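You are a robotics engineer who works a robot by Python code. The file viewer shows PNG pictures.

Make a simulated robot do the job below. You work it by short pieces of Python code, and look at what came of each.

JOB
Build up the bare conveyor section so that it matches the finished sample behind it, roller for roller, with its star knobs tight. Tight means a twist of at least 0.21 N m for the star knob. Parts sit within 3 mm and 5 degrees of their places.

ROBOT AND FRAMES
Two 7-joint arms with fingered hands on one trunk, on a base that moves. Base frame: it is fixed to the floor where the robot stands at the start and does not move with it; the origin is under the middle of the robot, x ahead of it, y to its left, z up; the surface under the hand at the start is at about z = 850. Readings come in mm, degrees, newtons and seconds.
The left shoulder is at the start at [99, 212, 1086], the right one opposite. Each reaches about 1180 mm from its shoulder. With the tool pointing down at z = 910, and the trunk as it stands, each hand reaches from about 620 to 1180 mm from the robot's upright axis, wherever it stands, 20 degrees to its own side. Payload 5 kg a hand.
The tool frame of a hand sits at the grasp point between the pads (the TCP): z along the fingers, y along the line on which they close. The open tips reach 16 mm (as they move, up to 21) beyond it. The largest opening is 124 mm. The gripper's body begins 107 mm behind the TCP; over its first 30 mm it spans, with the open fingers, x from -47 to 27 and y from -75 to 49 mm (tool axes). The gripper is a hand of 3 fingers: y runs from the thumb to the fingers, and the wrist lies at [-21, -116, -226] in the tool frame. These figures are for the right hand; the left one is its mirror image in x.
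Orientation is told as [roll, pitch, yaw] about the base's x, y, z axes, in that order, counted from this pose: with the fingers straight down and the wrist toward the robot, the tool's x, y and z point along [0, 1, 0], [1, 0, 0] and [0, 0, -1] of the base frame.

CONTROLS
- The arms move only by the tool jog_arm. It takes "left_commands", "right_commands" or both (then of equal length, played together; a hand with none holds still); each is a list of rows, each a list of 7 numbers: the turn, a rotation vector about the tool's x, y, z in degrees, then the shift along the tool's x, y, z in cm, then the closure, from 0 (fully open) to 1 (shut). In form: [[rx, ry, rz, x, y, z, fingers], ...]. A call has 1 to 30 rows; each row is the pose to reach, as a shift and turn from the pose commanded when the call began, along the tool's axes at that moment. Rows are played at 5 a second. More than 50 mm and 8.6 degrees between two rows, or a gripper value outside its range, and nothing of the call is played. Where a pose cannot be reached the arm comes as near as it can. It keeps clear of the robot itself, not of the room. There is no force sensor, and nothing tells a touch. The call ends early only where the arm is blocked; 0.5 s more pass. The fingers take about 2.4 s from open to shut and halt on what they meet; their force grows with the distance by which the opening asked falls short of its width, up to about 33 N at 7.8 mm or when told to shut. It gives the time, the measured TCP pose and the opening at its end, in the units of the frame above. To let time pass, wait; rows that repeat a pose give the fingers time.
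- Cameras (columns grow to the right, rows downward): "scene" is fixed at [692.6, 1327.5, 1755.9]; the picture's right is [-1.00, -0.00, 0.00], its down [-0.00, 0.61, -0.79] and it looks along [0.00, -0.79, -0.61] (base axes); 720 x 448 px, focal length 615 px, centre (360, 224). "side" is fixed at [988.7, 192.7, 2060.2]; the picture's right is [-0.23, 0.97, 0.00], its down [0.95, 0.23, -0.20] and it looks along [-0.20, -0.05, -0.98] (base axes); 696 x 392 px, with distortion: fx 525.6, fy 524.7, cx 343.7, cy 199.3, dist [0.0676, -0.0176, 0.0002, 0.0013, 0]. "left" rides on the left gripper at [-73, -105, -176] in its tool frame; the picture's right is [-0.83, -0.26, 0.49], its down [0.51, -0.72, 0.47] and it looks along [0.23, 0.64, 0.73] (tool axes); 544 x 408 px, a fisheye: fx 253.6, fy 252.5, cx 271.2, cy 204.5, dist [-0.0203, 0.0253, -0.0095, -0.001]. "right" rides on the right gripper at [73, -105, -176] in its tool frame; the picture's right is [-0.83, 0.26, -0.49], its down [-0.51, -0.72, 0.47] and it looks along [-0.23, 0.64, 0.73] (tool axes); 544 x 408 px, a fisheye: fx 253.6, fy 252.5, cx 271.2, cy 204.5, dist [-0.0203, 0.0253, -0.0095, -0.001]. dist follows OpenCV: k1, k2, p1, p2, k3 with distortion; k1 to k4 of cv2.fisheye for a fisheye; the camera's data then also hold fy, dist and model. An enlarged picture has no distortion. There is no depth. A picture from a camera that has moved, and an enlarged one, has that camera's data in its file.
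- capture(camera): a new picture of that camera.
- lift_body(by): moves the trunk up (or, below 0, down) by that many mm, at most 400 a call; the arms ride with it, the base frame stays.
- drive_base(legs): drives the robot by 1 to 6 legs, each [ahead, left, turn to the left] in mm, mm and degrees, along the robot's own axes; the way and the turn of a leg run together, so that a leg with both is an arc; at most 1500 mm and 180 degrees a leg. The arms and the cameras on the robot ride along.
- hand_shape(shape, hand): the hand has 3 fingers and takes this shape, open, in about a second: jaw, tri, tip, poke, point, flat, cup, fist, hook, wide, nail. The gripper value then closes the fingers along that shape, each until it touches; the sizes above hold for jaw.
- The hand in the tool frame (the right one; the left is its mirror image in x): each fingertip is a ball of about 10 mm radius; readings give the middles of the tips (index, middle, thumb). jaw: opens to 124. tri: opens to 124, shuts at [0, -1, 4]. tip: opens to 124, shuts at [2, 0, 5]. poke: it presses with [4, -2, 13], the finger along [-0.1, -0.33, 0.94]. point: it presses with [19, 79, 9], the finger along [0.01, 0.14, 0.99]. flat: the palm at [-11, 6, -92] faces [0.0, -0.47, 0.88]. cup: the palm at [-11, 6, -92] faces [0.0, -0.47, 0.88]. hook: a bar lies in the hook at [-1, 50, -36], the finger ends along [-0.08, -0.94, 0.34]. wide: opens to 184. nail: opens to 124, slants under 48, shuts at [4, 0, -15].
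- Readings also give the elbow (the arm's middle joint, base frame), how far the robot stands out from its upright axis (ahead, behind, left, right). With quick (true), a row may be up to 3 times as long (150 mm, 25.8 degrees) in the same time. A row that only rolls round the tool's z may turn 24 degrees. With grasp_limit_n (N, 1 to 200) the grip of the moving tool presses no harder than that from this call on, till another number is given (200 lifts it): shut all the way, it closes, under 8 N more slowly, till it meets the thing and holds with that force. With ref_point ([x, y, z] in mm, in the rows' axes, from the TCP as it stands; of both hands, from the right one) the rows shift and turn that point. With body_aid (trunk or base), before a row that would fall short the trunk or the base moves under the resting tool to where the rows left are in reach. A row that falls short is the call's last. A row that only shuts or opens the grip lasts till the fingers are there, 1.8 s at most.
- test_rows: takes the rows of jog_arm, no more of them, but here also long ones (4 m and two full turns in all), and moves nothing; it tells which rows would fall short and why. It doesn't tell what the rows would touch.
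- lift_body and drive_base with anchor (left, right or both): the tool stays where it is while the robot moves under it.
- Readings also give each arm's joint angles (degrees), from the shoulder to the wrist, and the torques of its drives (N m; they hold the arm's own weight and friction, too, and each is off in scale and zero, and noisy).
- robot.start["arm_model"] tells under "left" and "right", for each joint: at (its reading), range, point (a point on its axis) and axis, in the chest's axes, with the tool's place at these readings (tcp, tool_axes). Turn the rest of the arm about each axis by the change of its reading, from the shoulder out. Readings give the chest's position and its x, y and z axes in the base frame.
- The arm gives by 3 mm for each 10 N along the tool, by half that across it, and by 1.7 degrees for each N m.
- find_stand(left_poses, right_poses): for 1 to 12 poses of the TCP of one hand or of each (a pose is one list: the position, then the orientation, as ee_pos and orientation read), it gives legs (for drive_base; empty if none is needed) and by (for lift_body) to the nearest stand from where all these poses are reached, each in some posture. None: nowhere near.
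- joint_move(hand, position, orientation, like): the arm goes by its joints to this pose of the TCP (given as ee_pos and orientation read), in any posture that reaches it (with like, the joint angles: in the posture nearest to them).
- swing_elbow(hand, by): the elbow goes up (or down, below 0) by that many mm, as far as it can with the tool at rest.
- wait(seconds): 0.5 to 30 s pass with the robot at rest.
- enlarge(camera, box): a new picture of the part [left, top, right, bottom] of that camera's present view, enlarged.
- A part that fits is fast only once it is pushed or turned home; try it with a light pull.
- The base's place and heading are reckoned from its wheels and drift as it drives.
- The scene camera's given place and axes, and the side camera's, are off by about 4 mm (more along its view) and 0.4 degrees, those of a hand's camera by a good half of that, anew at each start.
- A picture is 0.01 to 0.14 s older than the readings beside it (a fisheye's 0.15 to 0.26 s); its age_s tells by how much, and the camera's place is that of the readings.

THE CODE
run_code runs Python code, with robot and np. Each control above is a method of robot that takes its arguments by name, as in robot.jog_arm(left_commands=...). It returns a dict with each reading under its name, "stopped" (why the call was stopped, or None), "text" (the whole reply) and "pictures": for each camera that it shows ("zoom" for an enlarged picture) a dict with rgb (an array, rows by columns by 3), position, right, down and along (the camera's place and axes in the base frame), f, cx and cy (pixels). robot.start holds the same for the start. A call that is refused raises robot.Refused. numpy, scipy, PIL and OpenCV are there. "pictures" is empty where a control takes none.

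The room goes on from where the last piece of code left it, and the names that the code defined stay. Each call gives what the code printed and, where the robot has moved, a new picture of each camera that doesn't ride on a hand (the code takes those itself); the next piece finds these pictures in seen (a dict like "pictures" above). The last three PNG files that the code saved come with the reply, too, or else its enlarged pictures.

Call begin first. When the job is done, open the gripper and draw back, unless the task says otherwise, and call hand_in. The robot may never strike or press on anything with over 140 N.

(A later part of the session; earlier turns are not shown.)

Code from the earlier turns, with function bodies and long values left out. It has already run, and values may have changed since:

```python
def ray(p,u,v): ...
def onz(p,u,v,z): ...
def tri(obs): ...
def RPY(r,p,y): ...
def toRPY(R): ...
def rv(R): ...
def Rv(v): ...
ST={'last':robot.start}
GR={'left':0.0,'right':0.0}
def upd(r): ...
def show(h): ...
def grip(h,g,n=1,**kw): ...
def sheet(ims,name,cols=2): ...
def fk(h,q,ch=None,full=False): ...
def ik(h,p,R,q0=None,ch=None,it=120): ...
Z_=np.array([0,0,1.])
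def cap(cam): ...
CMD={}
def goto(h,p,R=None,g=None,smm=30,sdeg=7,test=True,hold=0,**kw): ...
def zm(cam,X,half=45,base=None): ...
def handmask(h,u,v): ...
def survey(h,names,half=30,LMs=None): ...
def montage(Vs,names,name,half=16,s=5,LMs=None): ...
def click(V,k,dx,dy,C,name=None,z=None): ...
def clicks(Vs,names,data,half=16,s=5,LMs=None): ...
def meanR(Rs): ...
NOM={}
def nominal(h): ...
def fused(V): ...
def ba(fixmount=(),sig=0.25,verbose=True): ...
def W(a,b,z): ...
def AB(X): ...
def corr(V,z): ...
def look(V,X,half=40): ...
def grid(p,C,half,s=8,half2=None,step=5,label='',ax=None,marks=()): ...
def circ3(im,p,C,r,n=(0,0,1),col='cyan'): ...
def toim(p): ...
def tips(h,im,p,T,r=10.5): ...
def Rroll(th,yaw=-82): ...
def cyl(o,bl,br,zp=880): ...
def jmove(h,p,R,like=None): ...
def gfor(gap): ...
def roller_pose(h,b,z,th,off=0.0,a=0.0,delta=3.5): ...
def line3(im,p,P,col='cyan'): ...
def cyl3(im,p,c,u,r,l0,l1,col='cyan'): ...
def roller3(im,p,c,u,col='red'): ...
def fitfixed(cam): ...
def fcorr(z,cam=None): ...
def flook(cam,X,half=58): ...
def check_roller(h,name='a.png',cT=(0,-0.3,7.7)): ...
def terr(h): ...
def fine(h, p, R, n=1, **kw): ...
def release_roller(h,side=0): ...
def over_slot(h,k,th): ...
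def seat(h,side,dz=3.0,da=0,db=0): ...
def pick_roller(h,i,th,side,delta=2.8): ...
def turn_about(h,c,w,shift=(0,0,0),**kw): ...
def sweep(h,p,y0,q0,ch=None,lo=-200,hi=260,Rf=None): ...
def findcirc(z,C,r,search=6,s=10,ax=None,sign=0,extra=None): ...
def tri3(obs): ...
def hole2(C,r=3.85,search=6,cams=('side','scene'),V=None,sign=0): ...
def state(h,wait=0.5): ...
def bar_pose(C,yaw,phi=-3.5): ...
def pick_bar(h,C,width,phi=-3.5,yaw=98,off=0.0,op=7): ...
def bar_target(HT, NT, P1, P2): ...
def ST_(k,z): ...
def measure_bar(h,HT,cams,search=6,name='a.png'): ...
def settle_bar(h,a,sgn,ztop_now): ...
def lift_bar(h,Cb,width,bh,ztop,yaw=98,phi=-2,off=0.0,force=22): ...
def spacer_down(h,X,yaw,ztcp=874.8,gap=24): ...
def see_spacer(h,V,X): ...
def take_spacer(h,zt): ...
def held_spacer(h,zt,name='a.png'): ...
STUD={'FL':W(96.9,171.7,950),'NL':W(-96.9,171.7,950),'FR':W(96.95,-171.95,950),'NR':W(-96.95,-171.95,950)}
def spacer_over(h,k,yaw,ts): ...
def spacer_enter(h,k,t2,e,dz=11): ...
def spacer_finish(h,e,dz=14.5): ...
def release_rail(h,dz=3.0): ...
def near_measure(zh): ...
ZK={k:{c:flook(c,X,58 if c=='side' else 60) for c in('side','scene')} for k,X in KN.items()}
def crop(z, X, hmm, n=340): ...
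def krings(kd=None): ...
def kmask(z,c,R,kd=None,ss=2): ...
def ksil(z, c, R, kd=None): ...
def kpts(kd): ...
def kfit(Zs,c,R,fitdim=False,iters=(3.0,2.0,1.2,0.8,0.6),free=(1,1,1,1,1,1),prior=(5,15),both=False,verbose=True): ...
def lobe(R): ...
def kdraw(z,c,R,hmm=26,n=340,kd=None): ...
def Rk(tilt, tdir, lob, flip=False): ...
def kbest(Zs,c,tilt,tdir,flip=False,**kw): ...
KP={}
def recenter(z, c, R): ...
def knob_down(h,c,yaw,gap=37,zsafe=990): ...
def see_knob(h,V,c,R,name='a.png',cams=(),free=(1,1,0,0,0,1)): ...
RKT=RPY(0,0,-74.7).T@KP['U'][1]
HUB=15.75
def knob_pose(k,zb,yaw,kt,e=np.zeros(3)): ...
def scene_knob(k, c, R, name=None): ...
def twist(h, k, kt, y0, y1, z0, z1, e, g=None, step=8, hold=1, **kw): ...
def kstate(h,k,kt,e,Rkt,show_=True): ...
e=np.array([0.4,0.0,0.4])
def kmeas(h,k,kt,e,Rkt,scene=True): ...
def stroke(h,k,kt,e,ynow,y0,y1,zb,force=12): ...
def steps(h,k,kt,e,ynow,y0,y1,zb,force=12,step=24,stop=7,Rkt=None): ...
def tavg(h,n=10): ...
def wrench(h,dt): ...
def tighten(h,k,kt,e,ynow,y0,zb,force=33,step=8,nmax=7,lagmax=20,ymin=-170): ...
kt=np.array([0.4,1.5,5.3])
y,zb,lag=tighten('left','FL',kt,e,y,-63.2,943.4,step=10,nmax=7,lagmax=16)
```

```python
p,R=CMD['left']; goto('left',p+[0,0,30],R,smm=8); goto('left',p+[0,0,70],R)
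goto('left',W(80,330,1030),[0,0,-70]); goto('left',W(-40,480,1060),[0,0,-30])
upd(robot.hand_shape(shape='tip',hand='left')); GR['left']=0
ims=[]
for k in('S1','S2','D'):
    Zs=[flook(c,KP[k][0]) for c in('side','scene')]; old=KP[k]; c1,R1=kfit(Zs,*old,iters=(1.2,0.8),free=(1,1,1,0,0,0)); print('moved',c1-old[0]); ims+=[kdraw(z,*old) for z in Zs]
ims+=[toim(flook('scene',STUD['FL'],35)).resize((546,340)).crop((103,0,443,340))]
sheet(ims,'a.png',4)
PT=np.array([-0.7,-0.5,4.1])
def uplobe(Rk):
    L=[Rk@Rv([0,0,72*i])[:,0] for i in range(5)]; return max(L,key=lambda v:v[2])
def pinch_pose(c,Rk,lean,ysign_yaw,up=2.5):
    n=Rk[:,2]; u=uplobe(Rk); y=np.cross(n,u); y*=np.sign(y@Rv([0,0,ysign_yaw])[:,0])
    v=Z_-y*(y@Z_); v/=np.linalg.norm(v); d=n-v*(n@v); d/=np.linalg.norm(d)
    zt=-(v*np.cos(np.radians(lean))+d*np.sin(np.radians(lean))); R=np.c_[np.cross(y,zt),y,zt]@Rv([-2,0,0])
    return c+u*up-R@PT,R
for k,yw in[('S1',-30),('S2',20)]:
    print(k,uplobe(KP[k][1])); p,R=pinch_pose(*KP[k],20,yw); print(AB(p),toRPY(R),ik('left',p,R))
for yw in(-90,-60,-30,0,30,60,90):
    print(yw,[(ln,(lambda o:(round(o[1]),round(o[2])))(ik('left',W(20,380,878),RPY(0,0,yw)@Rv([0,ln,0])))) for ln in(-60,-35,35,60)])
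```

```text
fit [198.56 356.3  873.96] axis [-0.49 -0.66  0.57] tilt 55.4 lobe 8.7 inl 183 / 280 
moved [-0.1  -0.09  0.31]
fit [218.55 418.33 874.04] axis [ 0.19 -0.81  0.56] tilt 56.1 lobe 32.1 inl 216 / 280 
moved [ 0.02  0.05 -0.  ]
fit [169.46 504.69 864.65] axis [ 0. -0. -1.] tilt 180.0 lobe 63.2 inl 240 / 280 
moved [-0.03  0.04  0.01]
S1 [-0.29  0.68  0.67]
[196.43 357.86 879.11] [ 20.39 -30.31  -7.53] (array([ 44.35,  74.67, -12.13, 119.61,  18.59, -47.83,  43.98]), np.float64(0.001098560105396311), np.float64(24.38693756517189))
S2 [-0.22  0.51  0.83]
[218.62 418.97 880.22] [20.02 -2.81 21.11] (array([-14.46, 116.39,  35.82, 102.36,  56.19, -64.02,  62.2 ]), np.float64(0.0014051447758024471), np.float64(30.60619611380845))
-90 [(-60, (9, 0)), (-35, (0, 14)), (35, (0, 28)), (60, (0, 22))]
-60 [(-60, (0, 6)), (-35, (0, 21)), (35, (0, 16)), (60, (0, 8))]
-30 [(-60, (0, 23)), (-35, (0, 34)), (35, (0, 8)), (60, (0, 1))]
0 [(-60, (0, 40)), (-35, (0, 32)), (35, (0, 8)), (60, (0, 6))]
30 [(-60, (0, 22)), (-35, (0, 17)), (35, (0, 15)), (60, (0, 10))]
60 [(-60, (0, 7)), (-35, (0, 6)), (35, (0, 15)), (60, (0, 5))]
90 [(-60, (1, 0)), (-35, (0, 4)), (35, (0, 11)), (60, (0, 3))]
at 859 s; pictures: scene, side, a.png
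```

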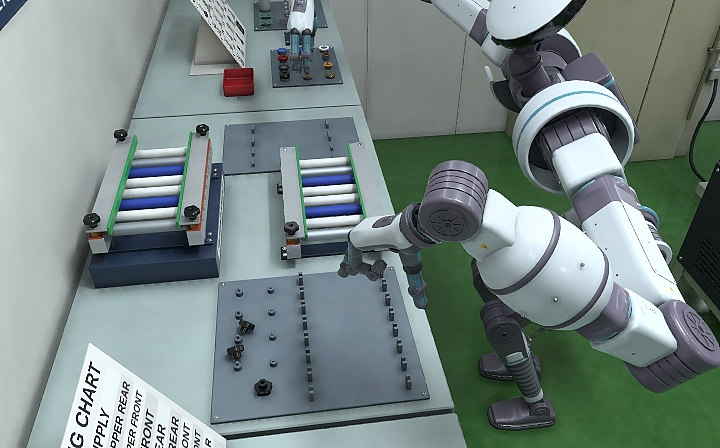

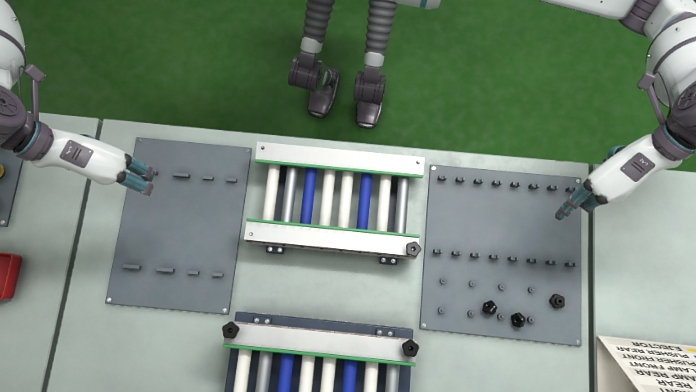

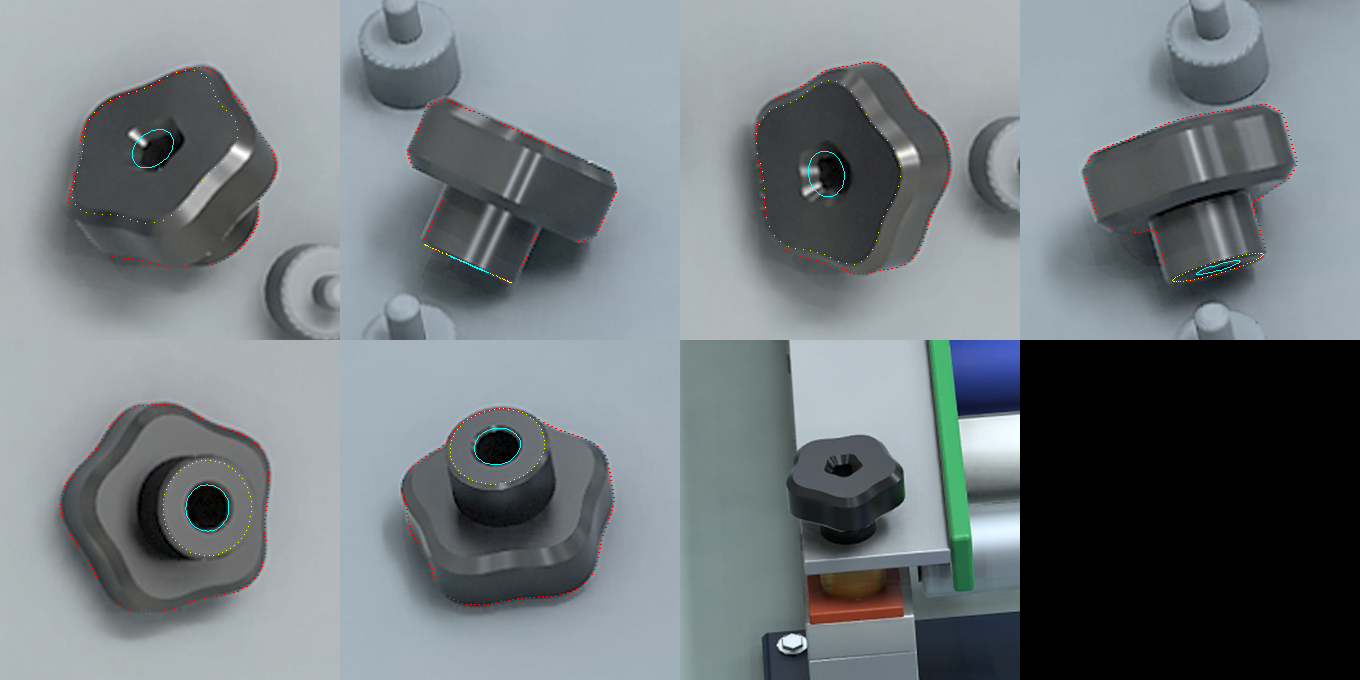

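```python
def Rrest(n):
    n=n/np.linalg.norm(n); u=Z_-n*n[2]; u/=np.linalg.norm(u); return np.c_[u,np.cross(n,u),n]
KP['S1']=kfit(list(ZK['S1'].values()),KP['S1'][0],Rrest(KP['S1'][1][:,2])); print(uplobe(KP['S1'][1]))
ims=[kdraw(z,*KP['S1']) for z in ZK['S1'].values()]
def pinch_down(h,p,R,gap=42,zs=985):
    goto(h,[p[0],p[1],zs],R,g=gfor(gap))
    e,w=fine(h,p+[0,0,30],R); R=CMD[h][1]
    goto(h,p-e,R,smm=5,hold=1); V=state(h); print('down: off',V['T'][0]-p,ST['last'][h+'_finger_gap'],ST['last'][h+'_fingertips']); show(h); return V
p,R=pinch_pose(*KP['S2'],20,20); V=pinch_down('left',p,R)
def pinch_see(h,V,c,Rk,extra=()):
    z=look(V,c,45); c1,R1=kfit([z],c,Rk,free=(1,1,0,0,0,0),iters=(2,1.2,0.8)); T=V['T']; print('seen - known, tool axes',T[1].T@(c1-c),'in tool',T[1].T@(c1-T[0]))
    sheet([kdraw(z,c1,R1,36,450),kdraw(flook('scene',c),c,Rk,36,450),kdraw(flook('side',c),c,Rk,36,450)]+list(extra),'a.png',3)
pinch_see('left',V,*KP['S2'],extra=ims)
```

```text
fit [198.65 356.12 873.42] axis [-0.5  -0.67  0.54] tilt 57.2 lobe 37.6 inl 192 / 420 
[0.46 0.35 0.82]
down: off [-1.35 -0.55 -0.32] 42.1 [[-0.1, 29.9, 5.0], [12.7, -4.9, -57.1], [-0.5, -31.5, 3.0]]
left [918.9, 563.5, 879.4] [19.8, -2.8, 21.1] gap 42.1 q [-20.4, 113.5, 44.0, 102.4, 54.2, -66.8, 60.0] t 869.3
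fit [218.88 418.35 874.04] axis [ 0.19 -0.81  0.56] tilt 56.1 lobe 32.1 inl 106 / 140 
seen - known, tool axes [-0.02  0.36  0.01] in tool [-2.6   1.28  5.37]
at 869 s; pictures: scene, side, a.png
```

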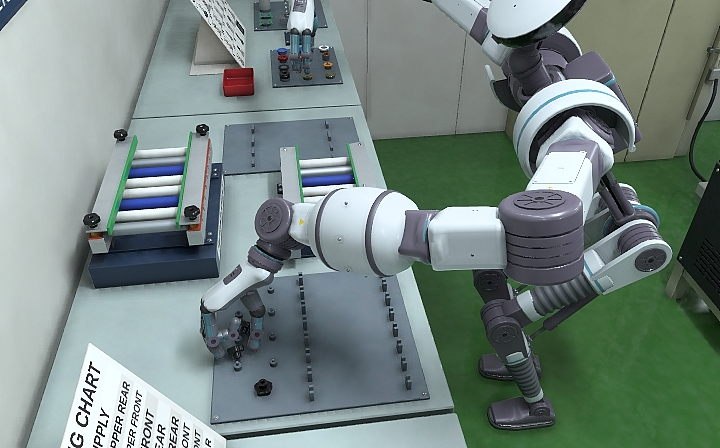

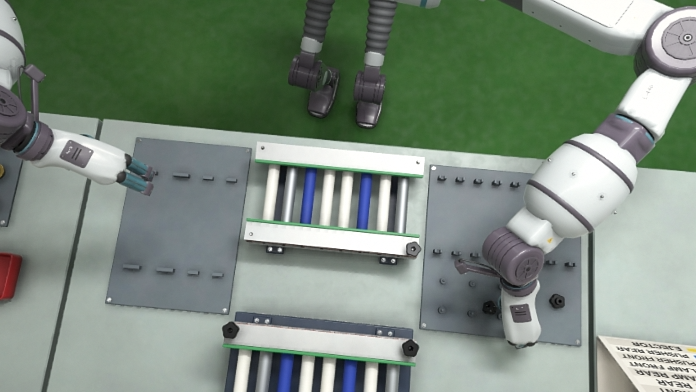

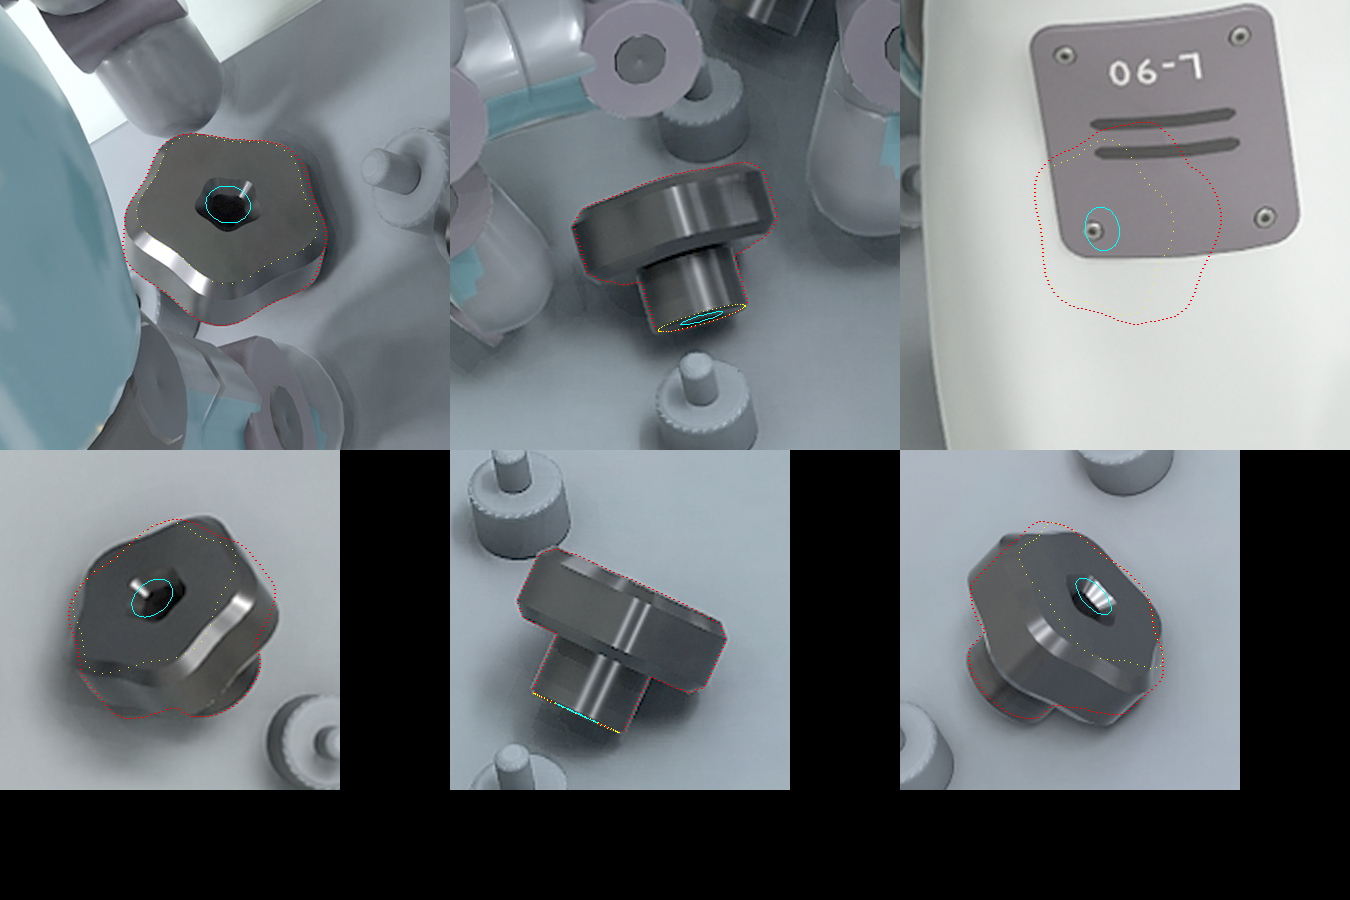

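```python
KP['S1']=kbest(list(ZK['S1'].values()),KP['S1'][0],55.5,-127.6)
p,R=CMD['left']; goto('left',p+R@[-1.3,1.5,0.8],R,test=False,hold=1)
def pinch_lift(h,c,Rk,force=8):
    V=state(h); T=V['T']; ct=T[1].T@(c-T[0]); Rt=T[1].T@Rk; print('before',ct)
    r=grip(h,1.0,2,grasp_limit_n=force); print(r[h+'_finger_gap'],r[h+'_fingertips'])
    p,R=CMD[h]; goto(h,p+[0,0,32],R,smm=8,hold=1); print(ST['last'][h+'_finger_gap'])
    return inhand(h,ct,Rt)
def inhand(h,ct,Rt,cams=('scene',),prior=(1.5,8)):
    V=state(h); T=V['T']; c=T[0]+T[1]@ct; Zs=[look(V,c,42)]+[flook(cm,c) for cm in cams]
    c1,R1=kfit(Zs,c,T[1]@Rt,iters=(2.5,2,1.2,0.8),prior=prior); ct2=T[1].T@(c1-T[0]); Rt2=T[1].T@R1; print('in tool',ct2,'turned by',rv(Rt2@Rt.T))
    sheet([kdraw(z,c1,R1,36,500) for z in Zs],'a.png',3); return ct2,Rt2
ct,Rt=pinch_lift('left',*KP['S2'])
```

```text
fit [198.58 356.38 873.84] axis [-0.49 -0.67  0.56] tilt 55.8 lobe 7.8 inl 278 / 420 
before [-1.42 -1.21  4.08]
29.6 [[-2.1, 22.0, 5.0], [13.2, -4.2, -65.3], [-0.1, -26.8, 2.8]]
29.6
fit [217.72 416.84 905.99] axis [ 0.17 -0.81  0.57] tilt 55.5 lobe 31.4 inl 186 / 280 
in tool [-2.62 -1.27  3.37] turned by [-0.76 -0.69  0.61]
at 874 s; pictures: scene, side, a.png
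```

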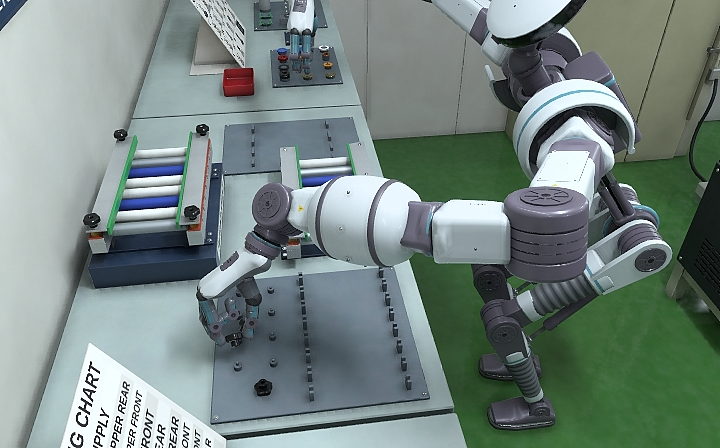

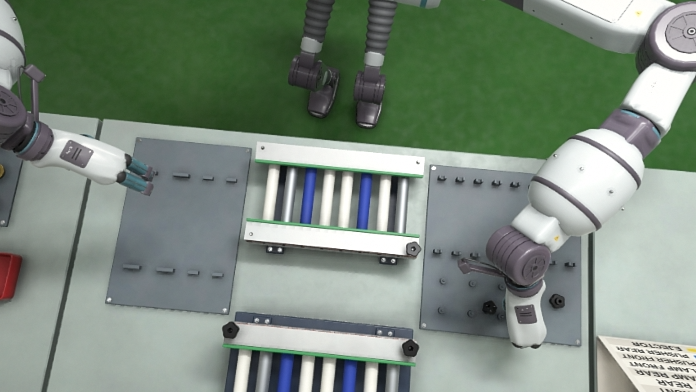

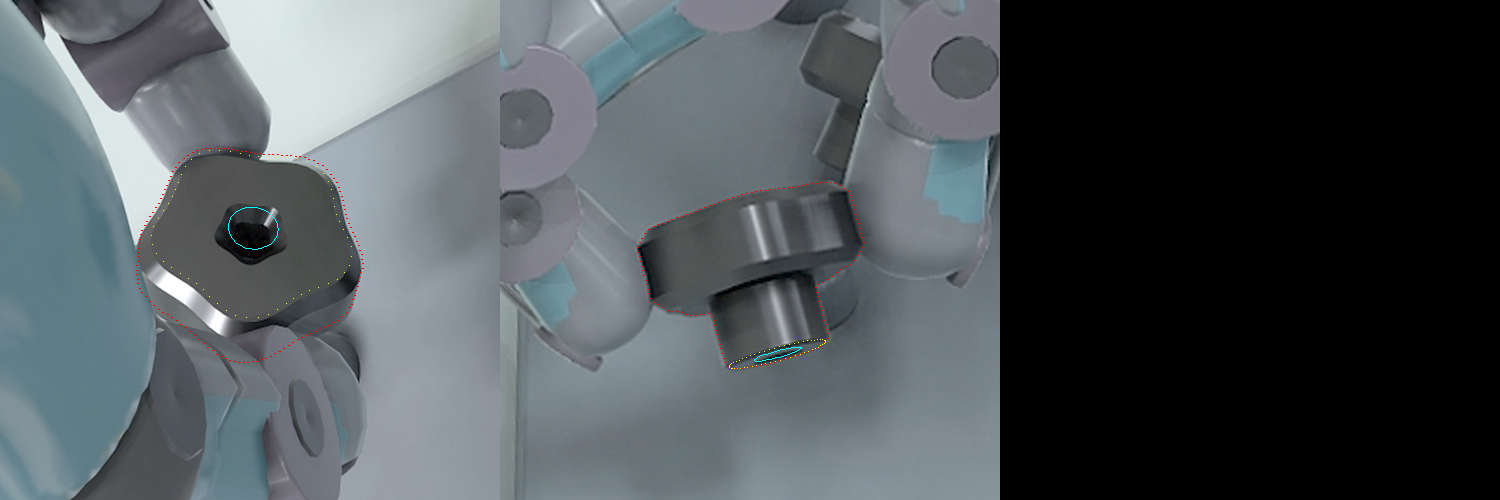

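```python
TRAY=858.9
def upright_pose(ct,Rt,X,yaw,nw=Z_):
    # tool pose with the knob's axis along nw and the tool's y at base angle yaw
    n=Rt[:,2]; y=np.array([0,1.,0]); y=y-n*(n@y); y/=np.linalg.norm(y); Y=Rv([0,0,yaw])[:,0]; Y=Y-nw*(nw@Y); Y/=np.linalg.norm(Y)
    R=np.c_[Y,nw,np.cross(Y,nw)]@np.c_[y,n,np.cross(y,n)].T
    return np.array(X)-R@ct,R
def carry_upright(h,ct,Rt,ab,yaw):
    p,R=CMD[h]; goto(h,[p[0],p[1],960],R,smm=20)
    p,R=upright_pose(ct,Rt,W(ab[0],ab[1],TRAY+HUB),yaw); print(toRPY(R))
    goto(h,[p[0],p[1],960],R,smm=20,sdeg=6); e,w=fine(h,p+[0,0,12],R,smm=15); show(h)
    return e
e=carry_upright('left',ct,Rt,(0,300),0); ct,Rt=inhand('left',ct,Rt,cams=('side',))
```

```text
[-35.71  -0.67  -0.  ]
left [721.7, 420.4, 887.6] [-35.7, -0.7, -0.1] gap 30.8 q [-9.0, 72.8, 46.3, 121.8, 98.7, -50.3, 25.1] t 880.3
fit [ -1.23 300.85 886.61] axis [0.03 0.   1.  ] tilt 1.9 lobe 17.7 inl 179 / 280 
in tool [-2.74 -1.77  3.15] turned by [ 0.97 -0.31 -1.84]
at 881 s; pictures: scene, side, a.png
```

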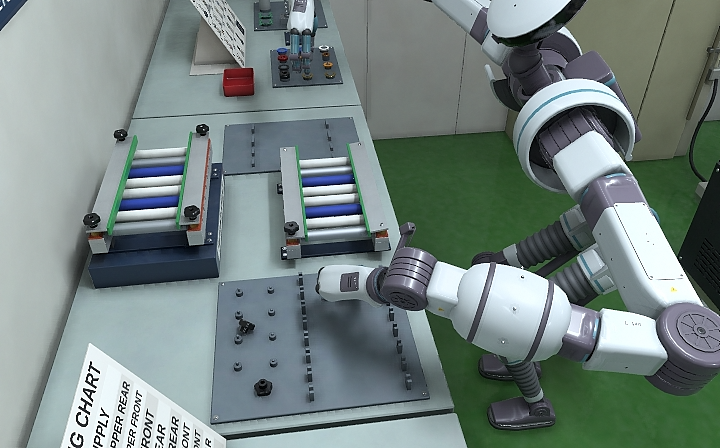

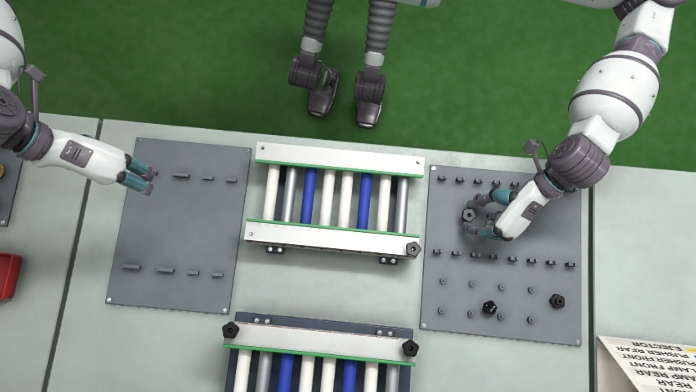

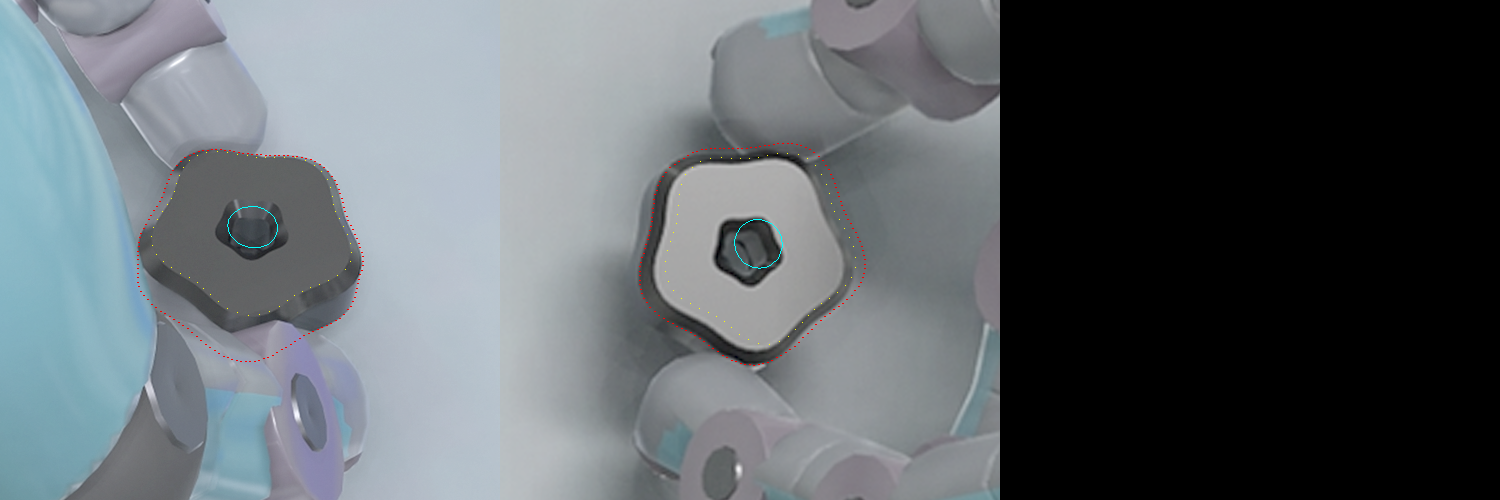

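```python
def set_down(h,dz=12.3):
    p,R=CMD[h]; goto(h,p-[0,0,dz],R,smm=3,hold=1,test=False); p,R=CMD[h]
    grip(h,gfor(31),1); grip(h,gfor(36),1); grip(h,gfor(46),2); goto(h,p+[0,0,30],R,smm=8); goto(h,[p[0],p[1],960],R)
set_down('left')
def pinch_pose(c,Rk,lean,ysign_yaw,up=0.8):
    n=Rk[:,2]; u=Rrest(n)[:,0]; y=np.cross(n,u); y*=np.sign(y@Rv([0,0,ysign_yaw])[:,0])
    d=n-Z_*n[2]; d/=np.linalg.norm(d)
    zt=-(Z_*np.cos(np.radians(lean))+d*np.sin(np.radians(lean))); R=np.c_[np.cross(y,zt),y,zt]@Rv([-2,0,0])
    return c+u*up-R@np.array([-1.0,-1.2,3.9]),R
goto('left',W(100,380,990),[0,0,-20])
p,R=pinch_pose(*KP['S1'],15,-30); print(toRPY(R)); V=pinch_down('left',p,R)
pinch_see('left',V,*KP['S1'])
```

```text
[ 15.01  -1.93 -29.06]
down: off [ 0.49 -0.5   1.28] 44.7 [[-1.2, 30.9, 5.2], [13.2, -4.7, -57.1], [0.1, -32.3, 3.2]]
left [911.8, 498.8, 879.5] [15.0, -1.9, -29.0] gap 44.7 q [-17.8, 104.8, 44.9, 103.5, 83.0, -39.5, -2.5] t 894.5
fit [199.07 356.25 873.84] axis [-0.49 -0.67  0.56] tilt 55.8 lobe 7.8 inl 114 / 140 
seen - known, tool axes [0.17 0.47 0.06] in tool [-1.56 -1.46  5.75]
at 895 s; pictures: scene, side, a.png
```

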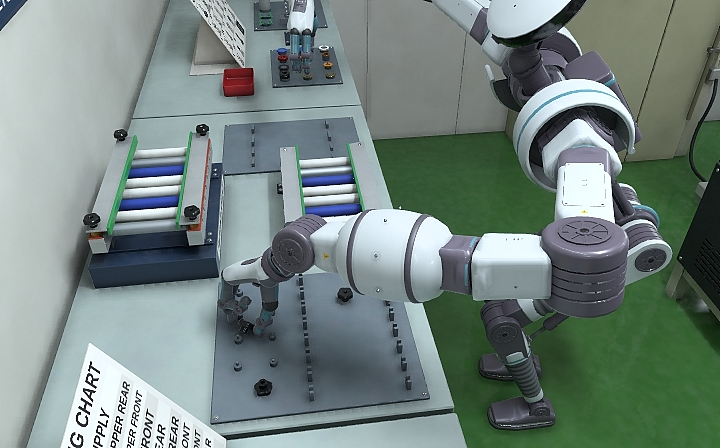

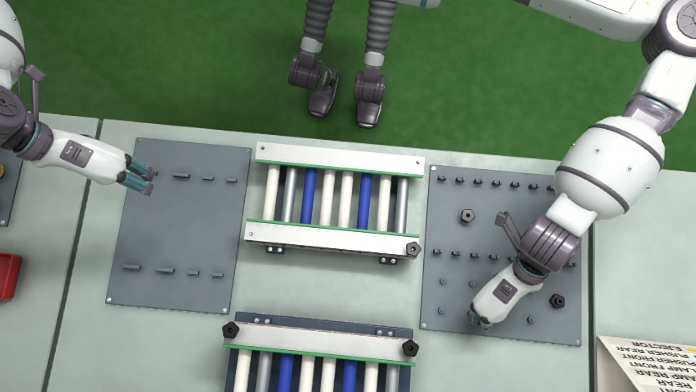

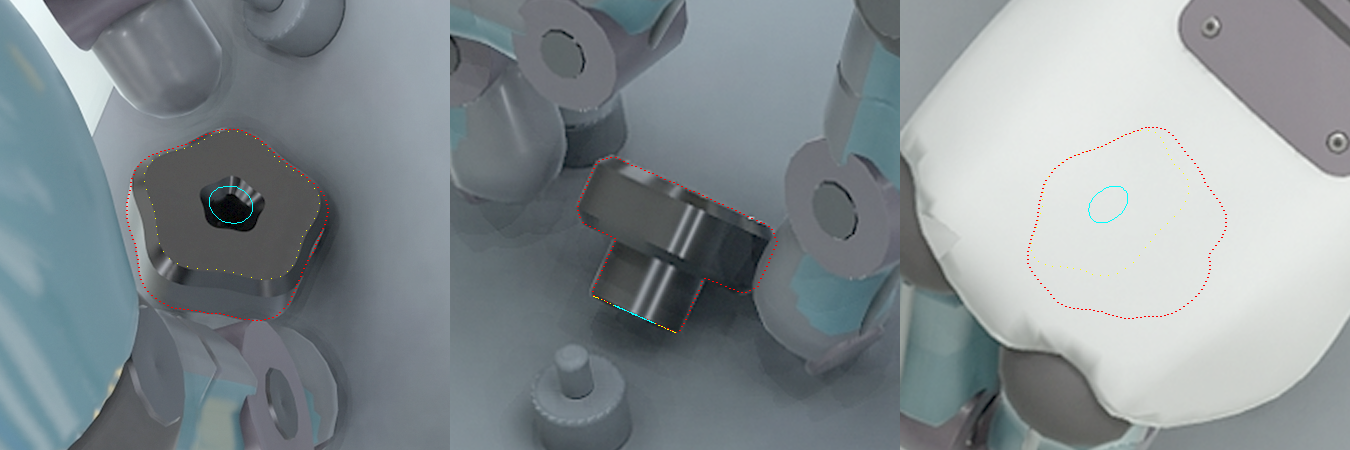

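```python
p,R=CMD['left']; goto('left',p+R@[-0.4,0,1.3],R,test=False,hold=1)
ct,Rt=pinch_lift('left',*KP['S1'])
e=carry_upright('left',ct,Rt,(0,365),0); ct,Rt=inhand('left',ct,Rt,cams=('side',))
```

```text
before [-1.51 -1.63  3.9 ]
32.3 [[-1.8, 22.7, 3.9], [12.1, -5.5, -66.0], [0.5, -24.6, 2.6]]
32.3
fit [200.12 354.19 906.29] axis [-0.43 -0.69  0.58] tilt 54.3 lobe 1.0 inl 179 / 280 
in tool [-1.69  2.07  3.31] turned by [10.49 -2.18  6.35]
[-39.34  -5.42   0.  ]
left [711.3, 484.1, 889.3] [-39.4, -5.7, 0.3] gap 32.3 q [-9.8, 66.4, 49.7, 115.7, 108.4, -51.5, 9.9] t 905.5
fit [  0.18 365.18 886.9 ] axis [-0.01 -0.03  1.  ] tilt 1.6 lobe 41.5 inl 201 / 280 
in tool [-1.58  1.25  3.25] turned by [-0.8   1.88 -1.01]
at 906 s; pictures: scene, side, a.png
```

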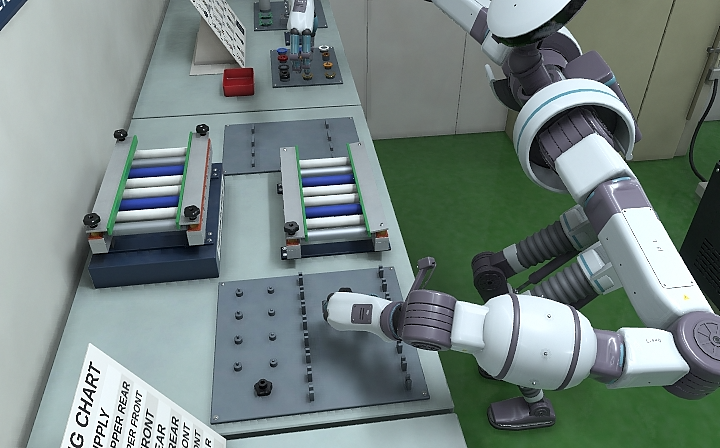

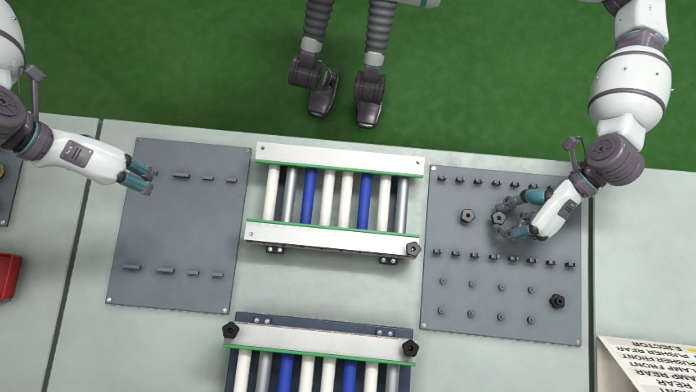

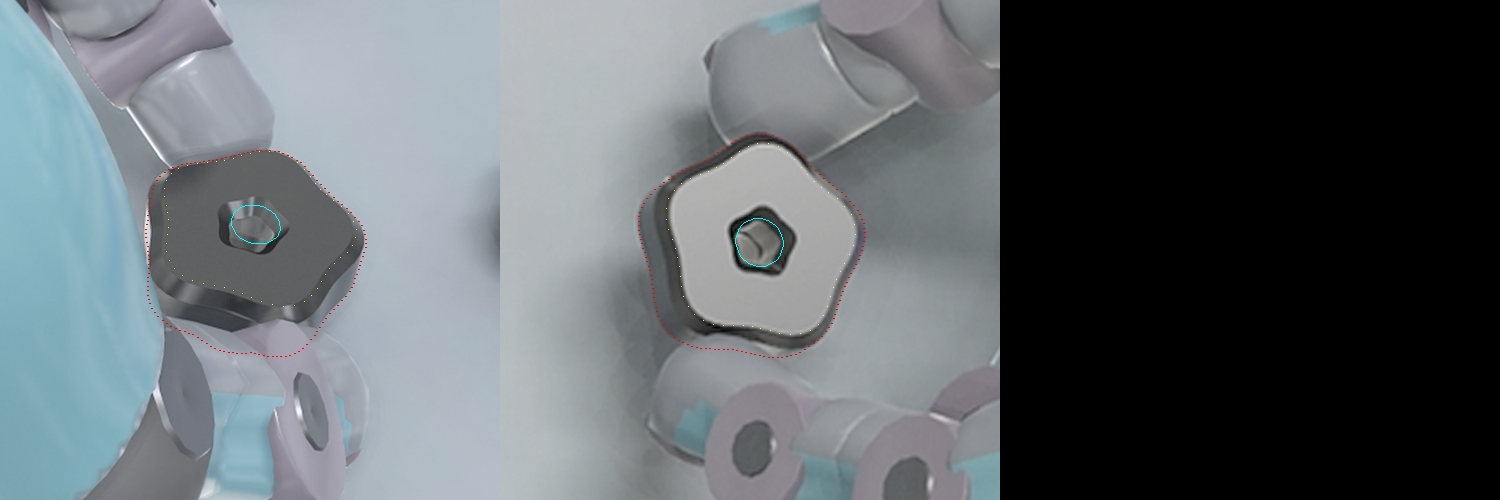

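```python
set_down('left'); goto('left',W(60,450,990),RPY(0,0,10)@Rv([0,-30,0]))
fs,fd=fcorr(cap('scene'),'scene'),fcorr(cap('side'),'side')
X,e_=tri([(fs,227,440),(fd,600,337)]); print('chart foot',AB(X),e_, AB(onz(fd,696,346,855)), AB(onz(fs,227,440,855)))
d=ray(fs,90,343); print([AB(fs['position']+d*(z-fs['position'][2])/d[2]) for z in(950,1000,1050)])
def flat_pinch(c,yaw,lean,zc):
    R=RPY(0,0,yaw)@Rv([0,lean,0])@Rv([-2,0,0]); X=np.array([c[0],c[1],zc]); return X-R@np.array([-1.0,-1.2,3.9]),R
for yw in(-8.8,9.2,27.2):
    p,R=flat_pinch(KP['D'][0],yw,-54,869.8); q,er,m=ik('left',p,R); P=fk('left',q,None,True)[2]; print(yw,q.round(0),round(er),round(m),'elbow',AB(P[3]),'wrist',AB(P[5]))
for ab in[(35,480),(130,480)]:
  for yw in(-120,-105,-90,-75):
    p,R=flat_pinch(W(*ab,0),yw,56,875); q,er,m=ik('left',p,R); P=fk('left',q,None,True)[2]; print(ab,yw,q.round(0),round(er),round(m),'elbow',AB(P[3]),'wrist',AB(P[5]),'cam',AB(p+R@NOM['left'][0]))
```

```text
chart foot [233.2  597.21 859.53] [2.18, 2.18] [231.86 798.46 855.  ] [231.7  593.97 855.  ]
[array([456.38, 435.51, 950.  ]), array([ 434.24,  482.94, 1000.  ]), array([ 412.1 ,  530.37, 1050.  ])]
-8.8 [-59. 102.  78.  58. 164. -69. -30.] 0 0 elbow [-303.49  601.83 1087.84] wrist [108.69 727.06 984.23]
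9.2 [ 47.  57.  19.  76. 101. -73.   7.] 0 42 elbow [-361.06  557.52  867.84] wrist [ 42.94 697.46 984.09]
27.2 [ 32.  57.  27.  90.  90. -56.  28.] 0 54 elbow [-427.87  569.81  858.39] wrist [-10.44 648.91 984.11]
(35, 480) -120 [  25.   63.   31.   89.  127.  -97. -141.] 0 18 elbow [-446.38  598.05  905.9 ] wrist [ -26.79  683.81 1019.49] cam [-45.75 681.   913.84]
(35, 480) -105 [  20.   56.   41.   98.  118.  -88. -129.] 0 27 elbow [-482.25  577.09  860.09] wrist [ -77.43  660.88 1019.5 ] cam [-95.02 653.25 913.84]
(35, 480) -90 [  17.   51.   46.  107.  108.  -77. -117.] 0 37 elbow [-514.4   557.02  828.79] wrist [-120.41  625.61 1019.51] cam [-135.44  613.7   913.84]
(35, 480) -75 [  11.   48.   48.  116.   97.  -65. -103.] 0 28 elbow [-549.3   550.91  824.01] wrist [-152.8   580.42 1019.53] cam [-164.23  565.03  913.84]
(130, 480) -120 [  52.   65.    6.   75.  125.  -98. -144.] 0 17 elbow [-352.87  583.88  924.49] wrist [  68.2   683.81 1019.49] cam [ 49.25 681.   913.84]
(130, 480) -105 [  40.   59.   23.   86.  115.  -87. -131.] 0 28 elbow [-391.6   571.35  875.01] wrist [  17.57  660.88 1019.5 ] cam [ -0.02 653.25 913.84]
(130, 480) -90 [  33.   54.   31.   96.  105.  -76. -118.] 0 39 elbow [-425.35  558.25  841.13] wrist [ -25.41  625.61 1019.51] cam [-40.44 613.7  913.84]
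(130, 480) -75 [  25.   54.   34.  106.   94.  -62. -103.] 0 38 elbow [-463.05  563.8   841.19] wrist [ -57.8   580.42 1019.53] cam [-69.23 565.03 913.84]
at 914 s; pictures: scene, side
```

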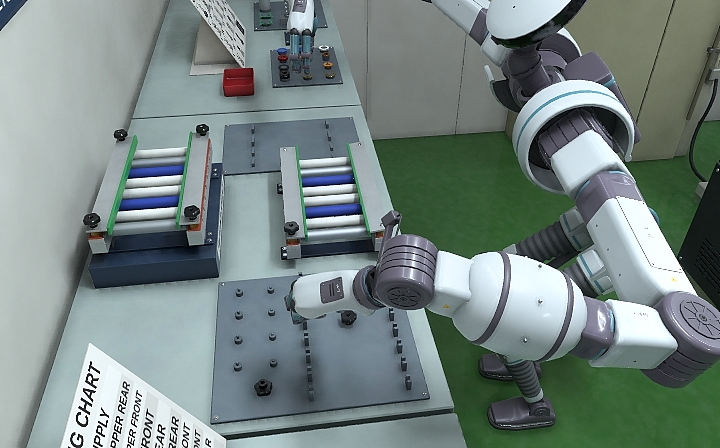

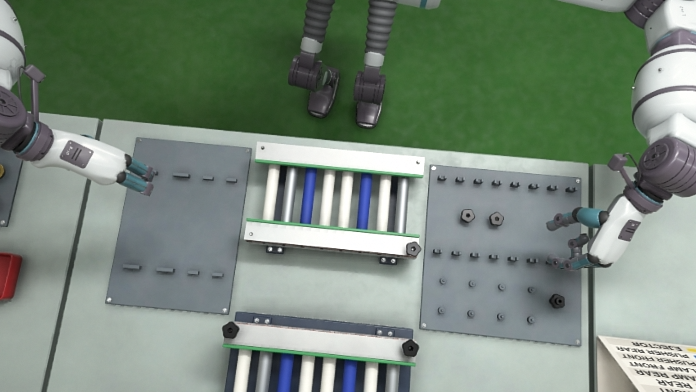

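```python
p,R=flat_pinch(KP['D'][0],27.2,-54,869.9)
goto('left',[p[0],p[1],960],R,g=gfor(42),sdeg=6); show('left'); print(AB(ST['last']['left_elbow']))
if ST['last']['left_elbow'][2]<1040: upd(robot.swing_elbow(hand='left',by=1060-ST['last']['left_elbow'][2]))
e,w=fine('left',p+[0,0,22],R,smm=15); show('left'); P=fk('left',ST['last']['left_joint angles'],None,True)[2]; print(AB(P[3:]))
V=state('left'); pinch_see('left',V,*KP['D'])
```

```text
left [858.7, 646.1, 961.0] [-54.0, -1.2, 28.8] gap 42.2 q [-7.9, 81.0, 45.9, 92.1, 117.8, -37.0, 26.2] t 915.3
[-450.15  639.72 1052.  ]
left [859.3, 646.8, 894.2] [-54.0, -1.2, 28.8] gap 42.2 q [-6.7, 81.1, 36.4, 90.6, 125.5, -30.6, 16.7] t 917.8
[[-451.18  637.88 1051.53]
 [-309.15  665.73 1033.86]
 [ -10.64  649.16 1005.35]
 [  33.36  627.82  980.21]]
fit [169.33 505.45 864.65] axis [ 0. -0. -1.] tilt 180.0 lobe 63.2 inl 65 / 140 
seen - known, tool axes [ 0.47  0.15 -0.65] in tool [21.45 -1.55 19.82]
at 918 s; pictures: scene, side, a.png
```

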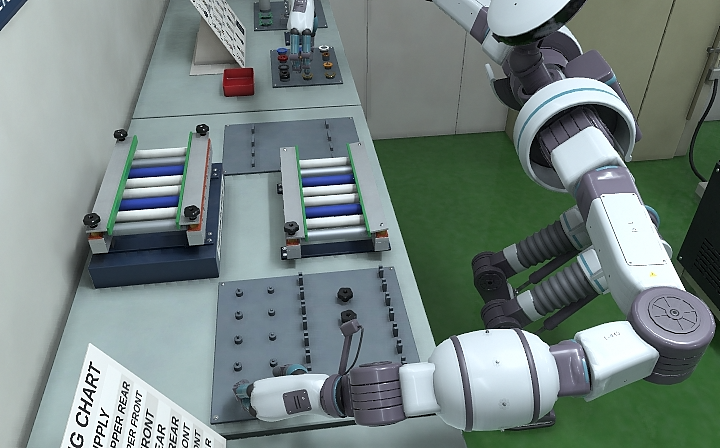

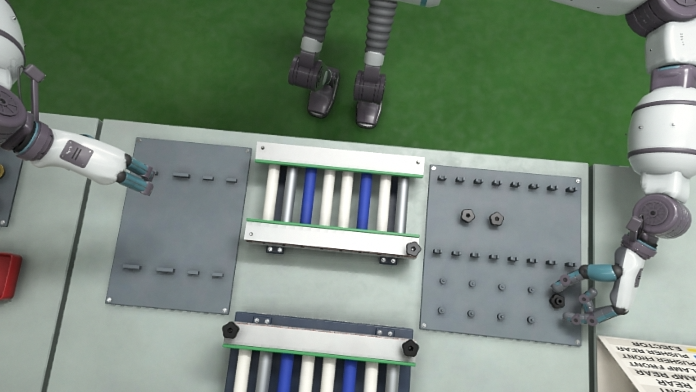

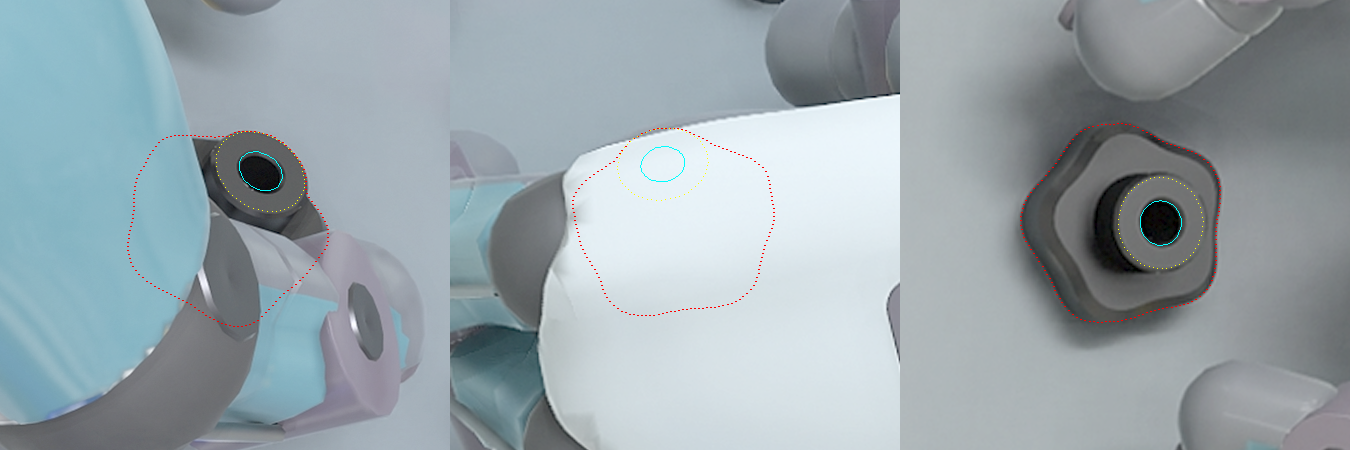

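```python
goto('left',p-e-[0,0,0.3],CMD['left'][1],smm=4,hold=1); V=state('left'); T=V['T']; print('off',T[0]-p)
print([AB(T[0]+T[1]@np.array(t))-AB(KP['D'][0]) for t in ST['last']['left_fingertips']])
pinch_see('left',V,*KP['D'])
```

```text
off [-0.6  -0.07  0.51]
[array([29.51, 10.86,  6.07]), array([-23.6 ,  51.57,  29.19]), array([-28.93, -11.29,   5.1 ])]
fit [168.49 505.3  864.65] axis [ 0. -0. -1.] tilt 180.0 lobe 63.2 inl 83 / 140 
seen - known, tool axes [ 0.56 -0.7  -0.79] in tool [ 4.1  -1.44  6.69]
at 920 s; pictures: scene, side, a.png
```

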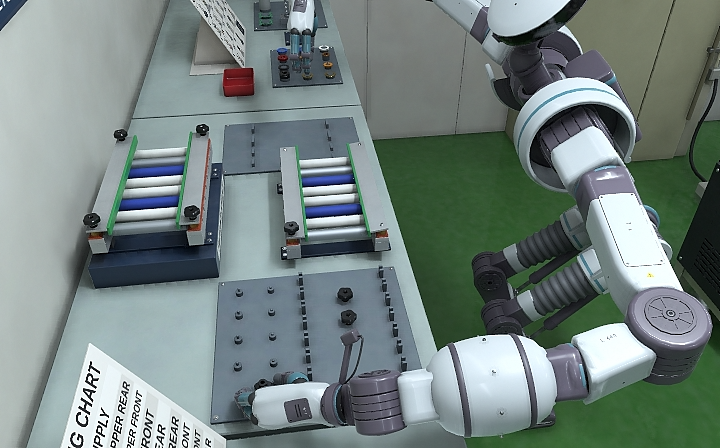

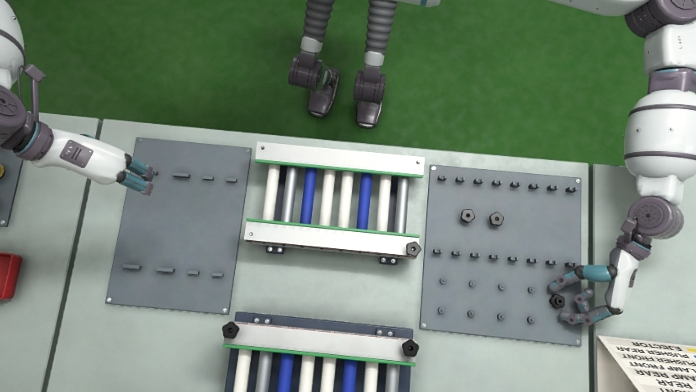

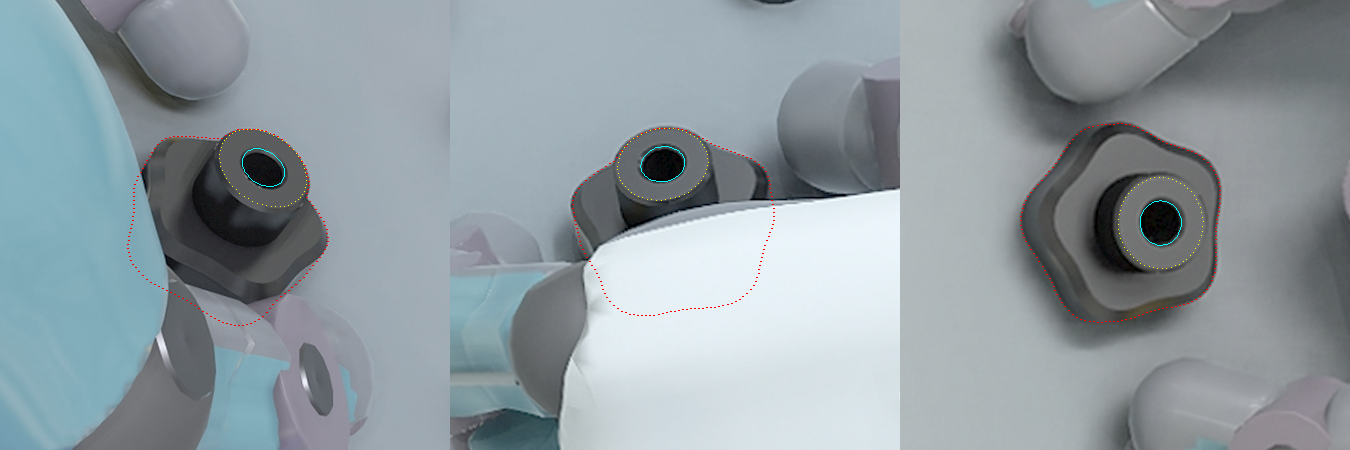

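```python
yv=CMD['left'][1][:,1].copy(); yv[2]=0; yv/=np.linalg.norm(yv)
turn_about('left',KP['D'][0]+[0,0,5],np.cross(Z_,yv)*1.8,[0,0,-1.1],test=False)
ct,Rt=pinch_lift('left',*KP['D'])
ct,Rt=inhand('left',ct,Rt,cams=('side',))
```

```text
before [ 3.37 -0.43  7.09]
26.4 [[-1.2, 24.1, 5.1], [13.1, -4.0, -55.5], [-2.0, -25.5, 3.4]]
25.4
fit [169.71 505.96 894.24] axis [ 0.    0.02 -1.  ] tilt 178.7 lobe 61.8 inl 109 / 280 
in tool [4.39 0.61 6.11] turned by [0.77 1.02 0.97]
fit [170.24 505.38 893.32] axis [-0.    0.02 -1.  ] tilt 178.8 lobe 61.4 inl 182 / 280 
in tool [4.72 1.22 7.1 ] turned by [0.4  0.02 0.12]
at 925 s; pictures: scene, side, a.png
```

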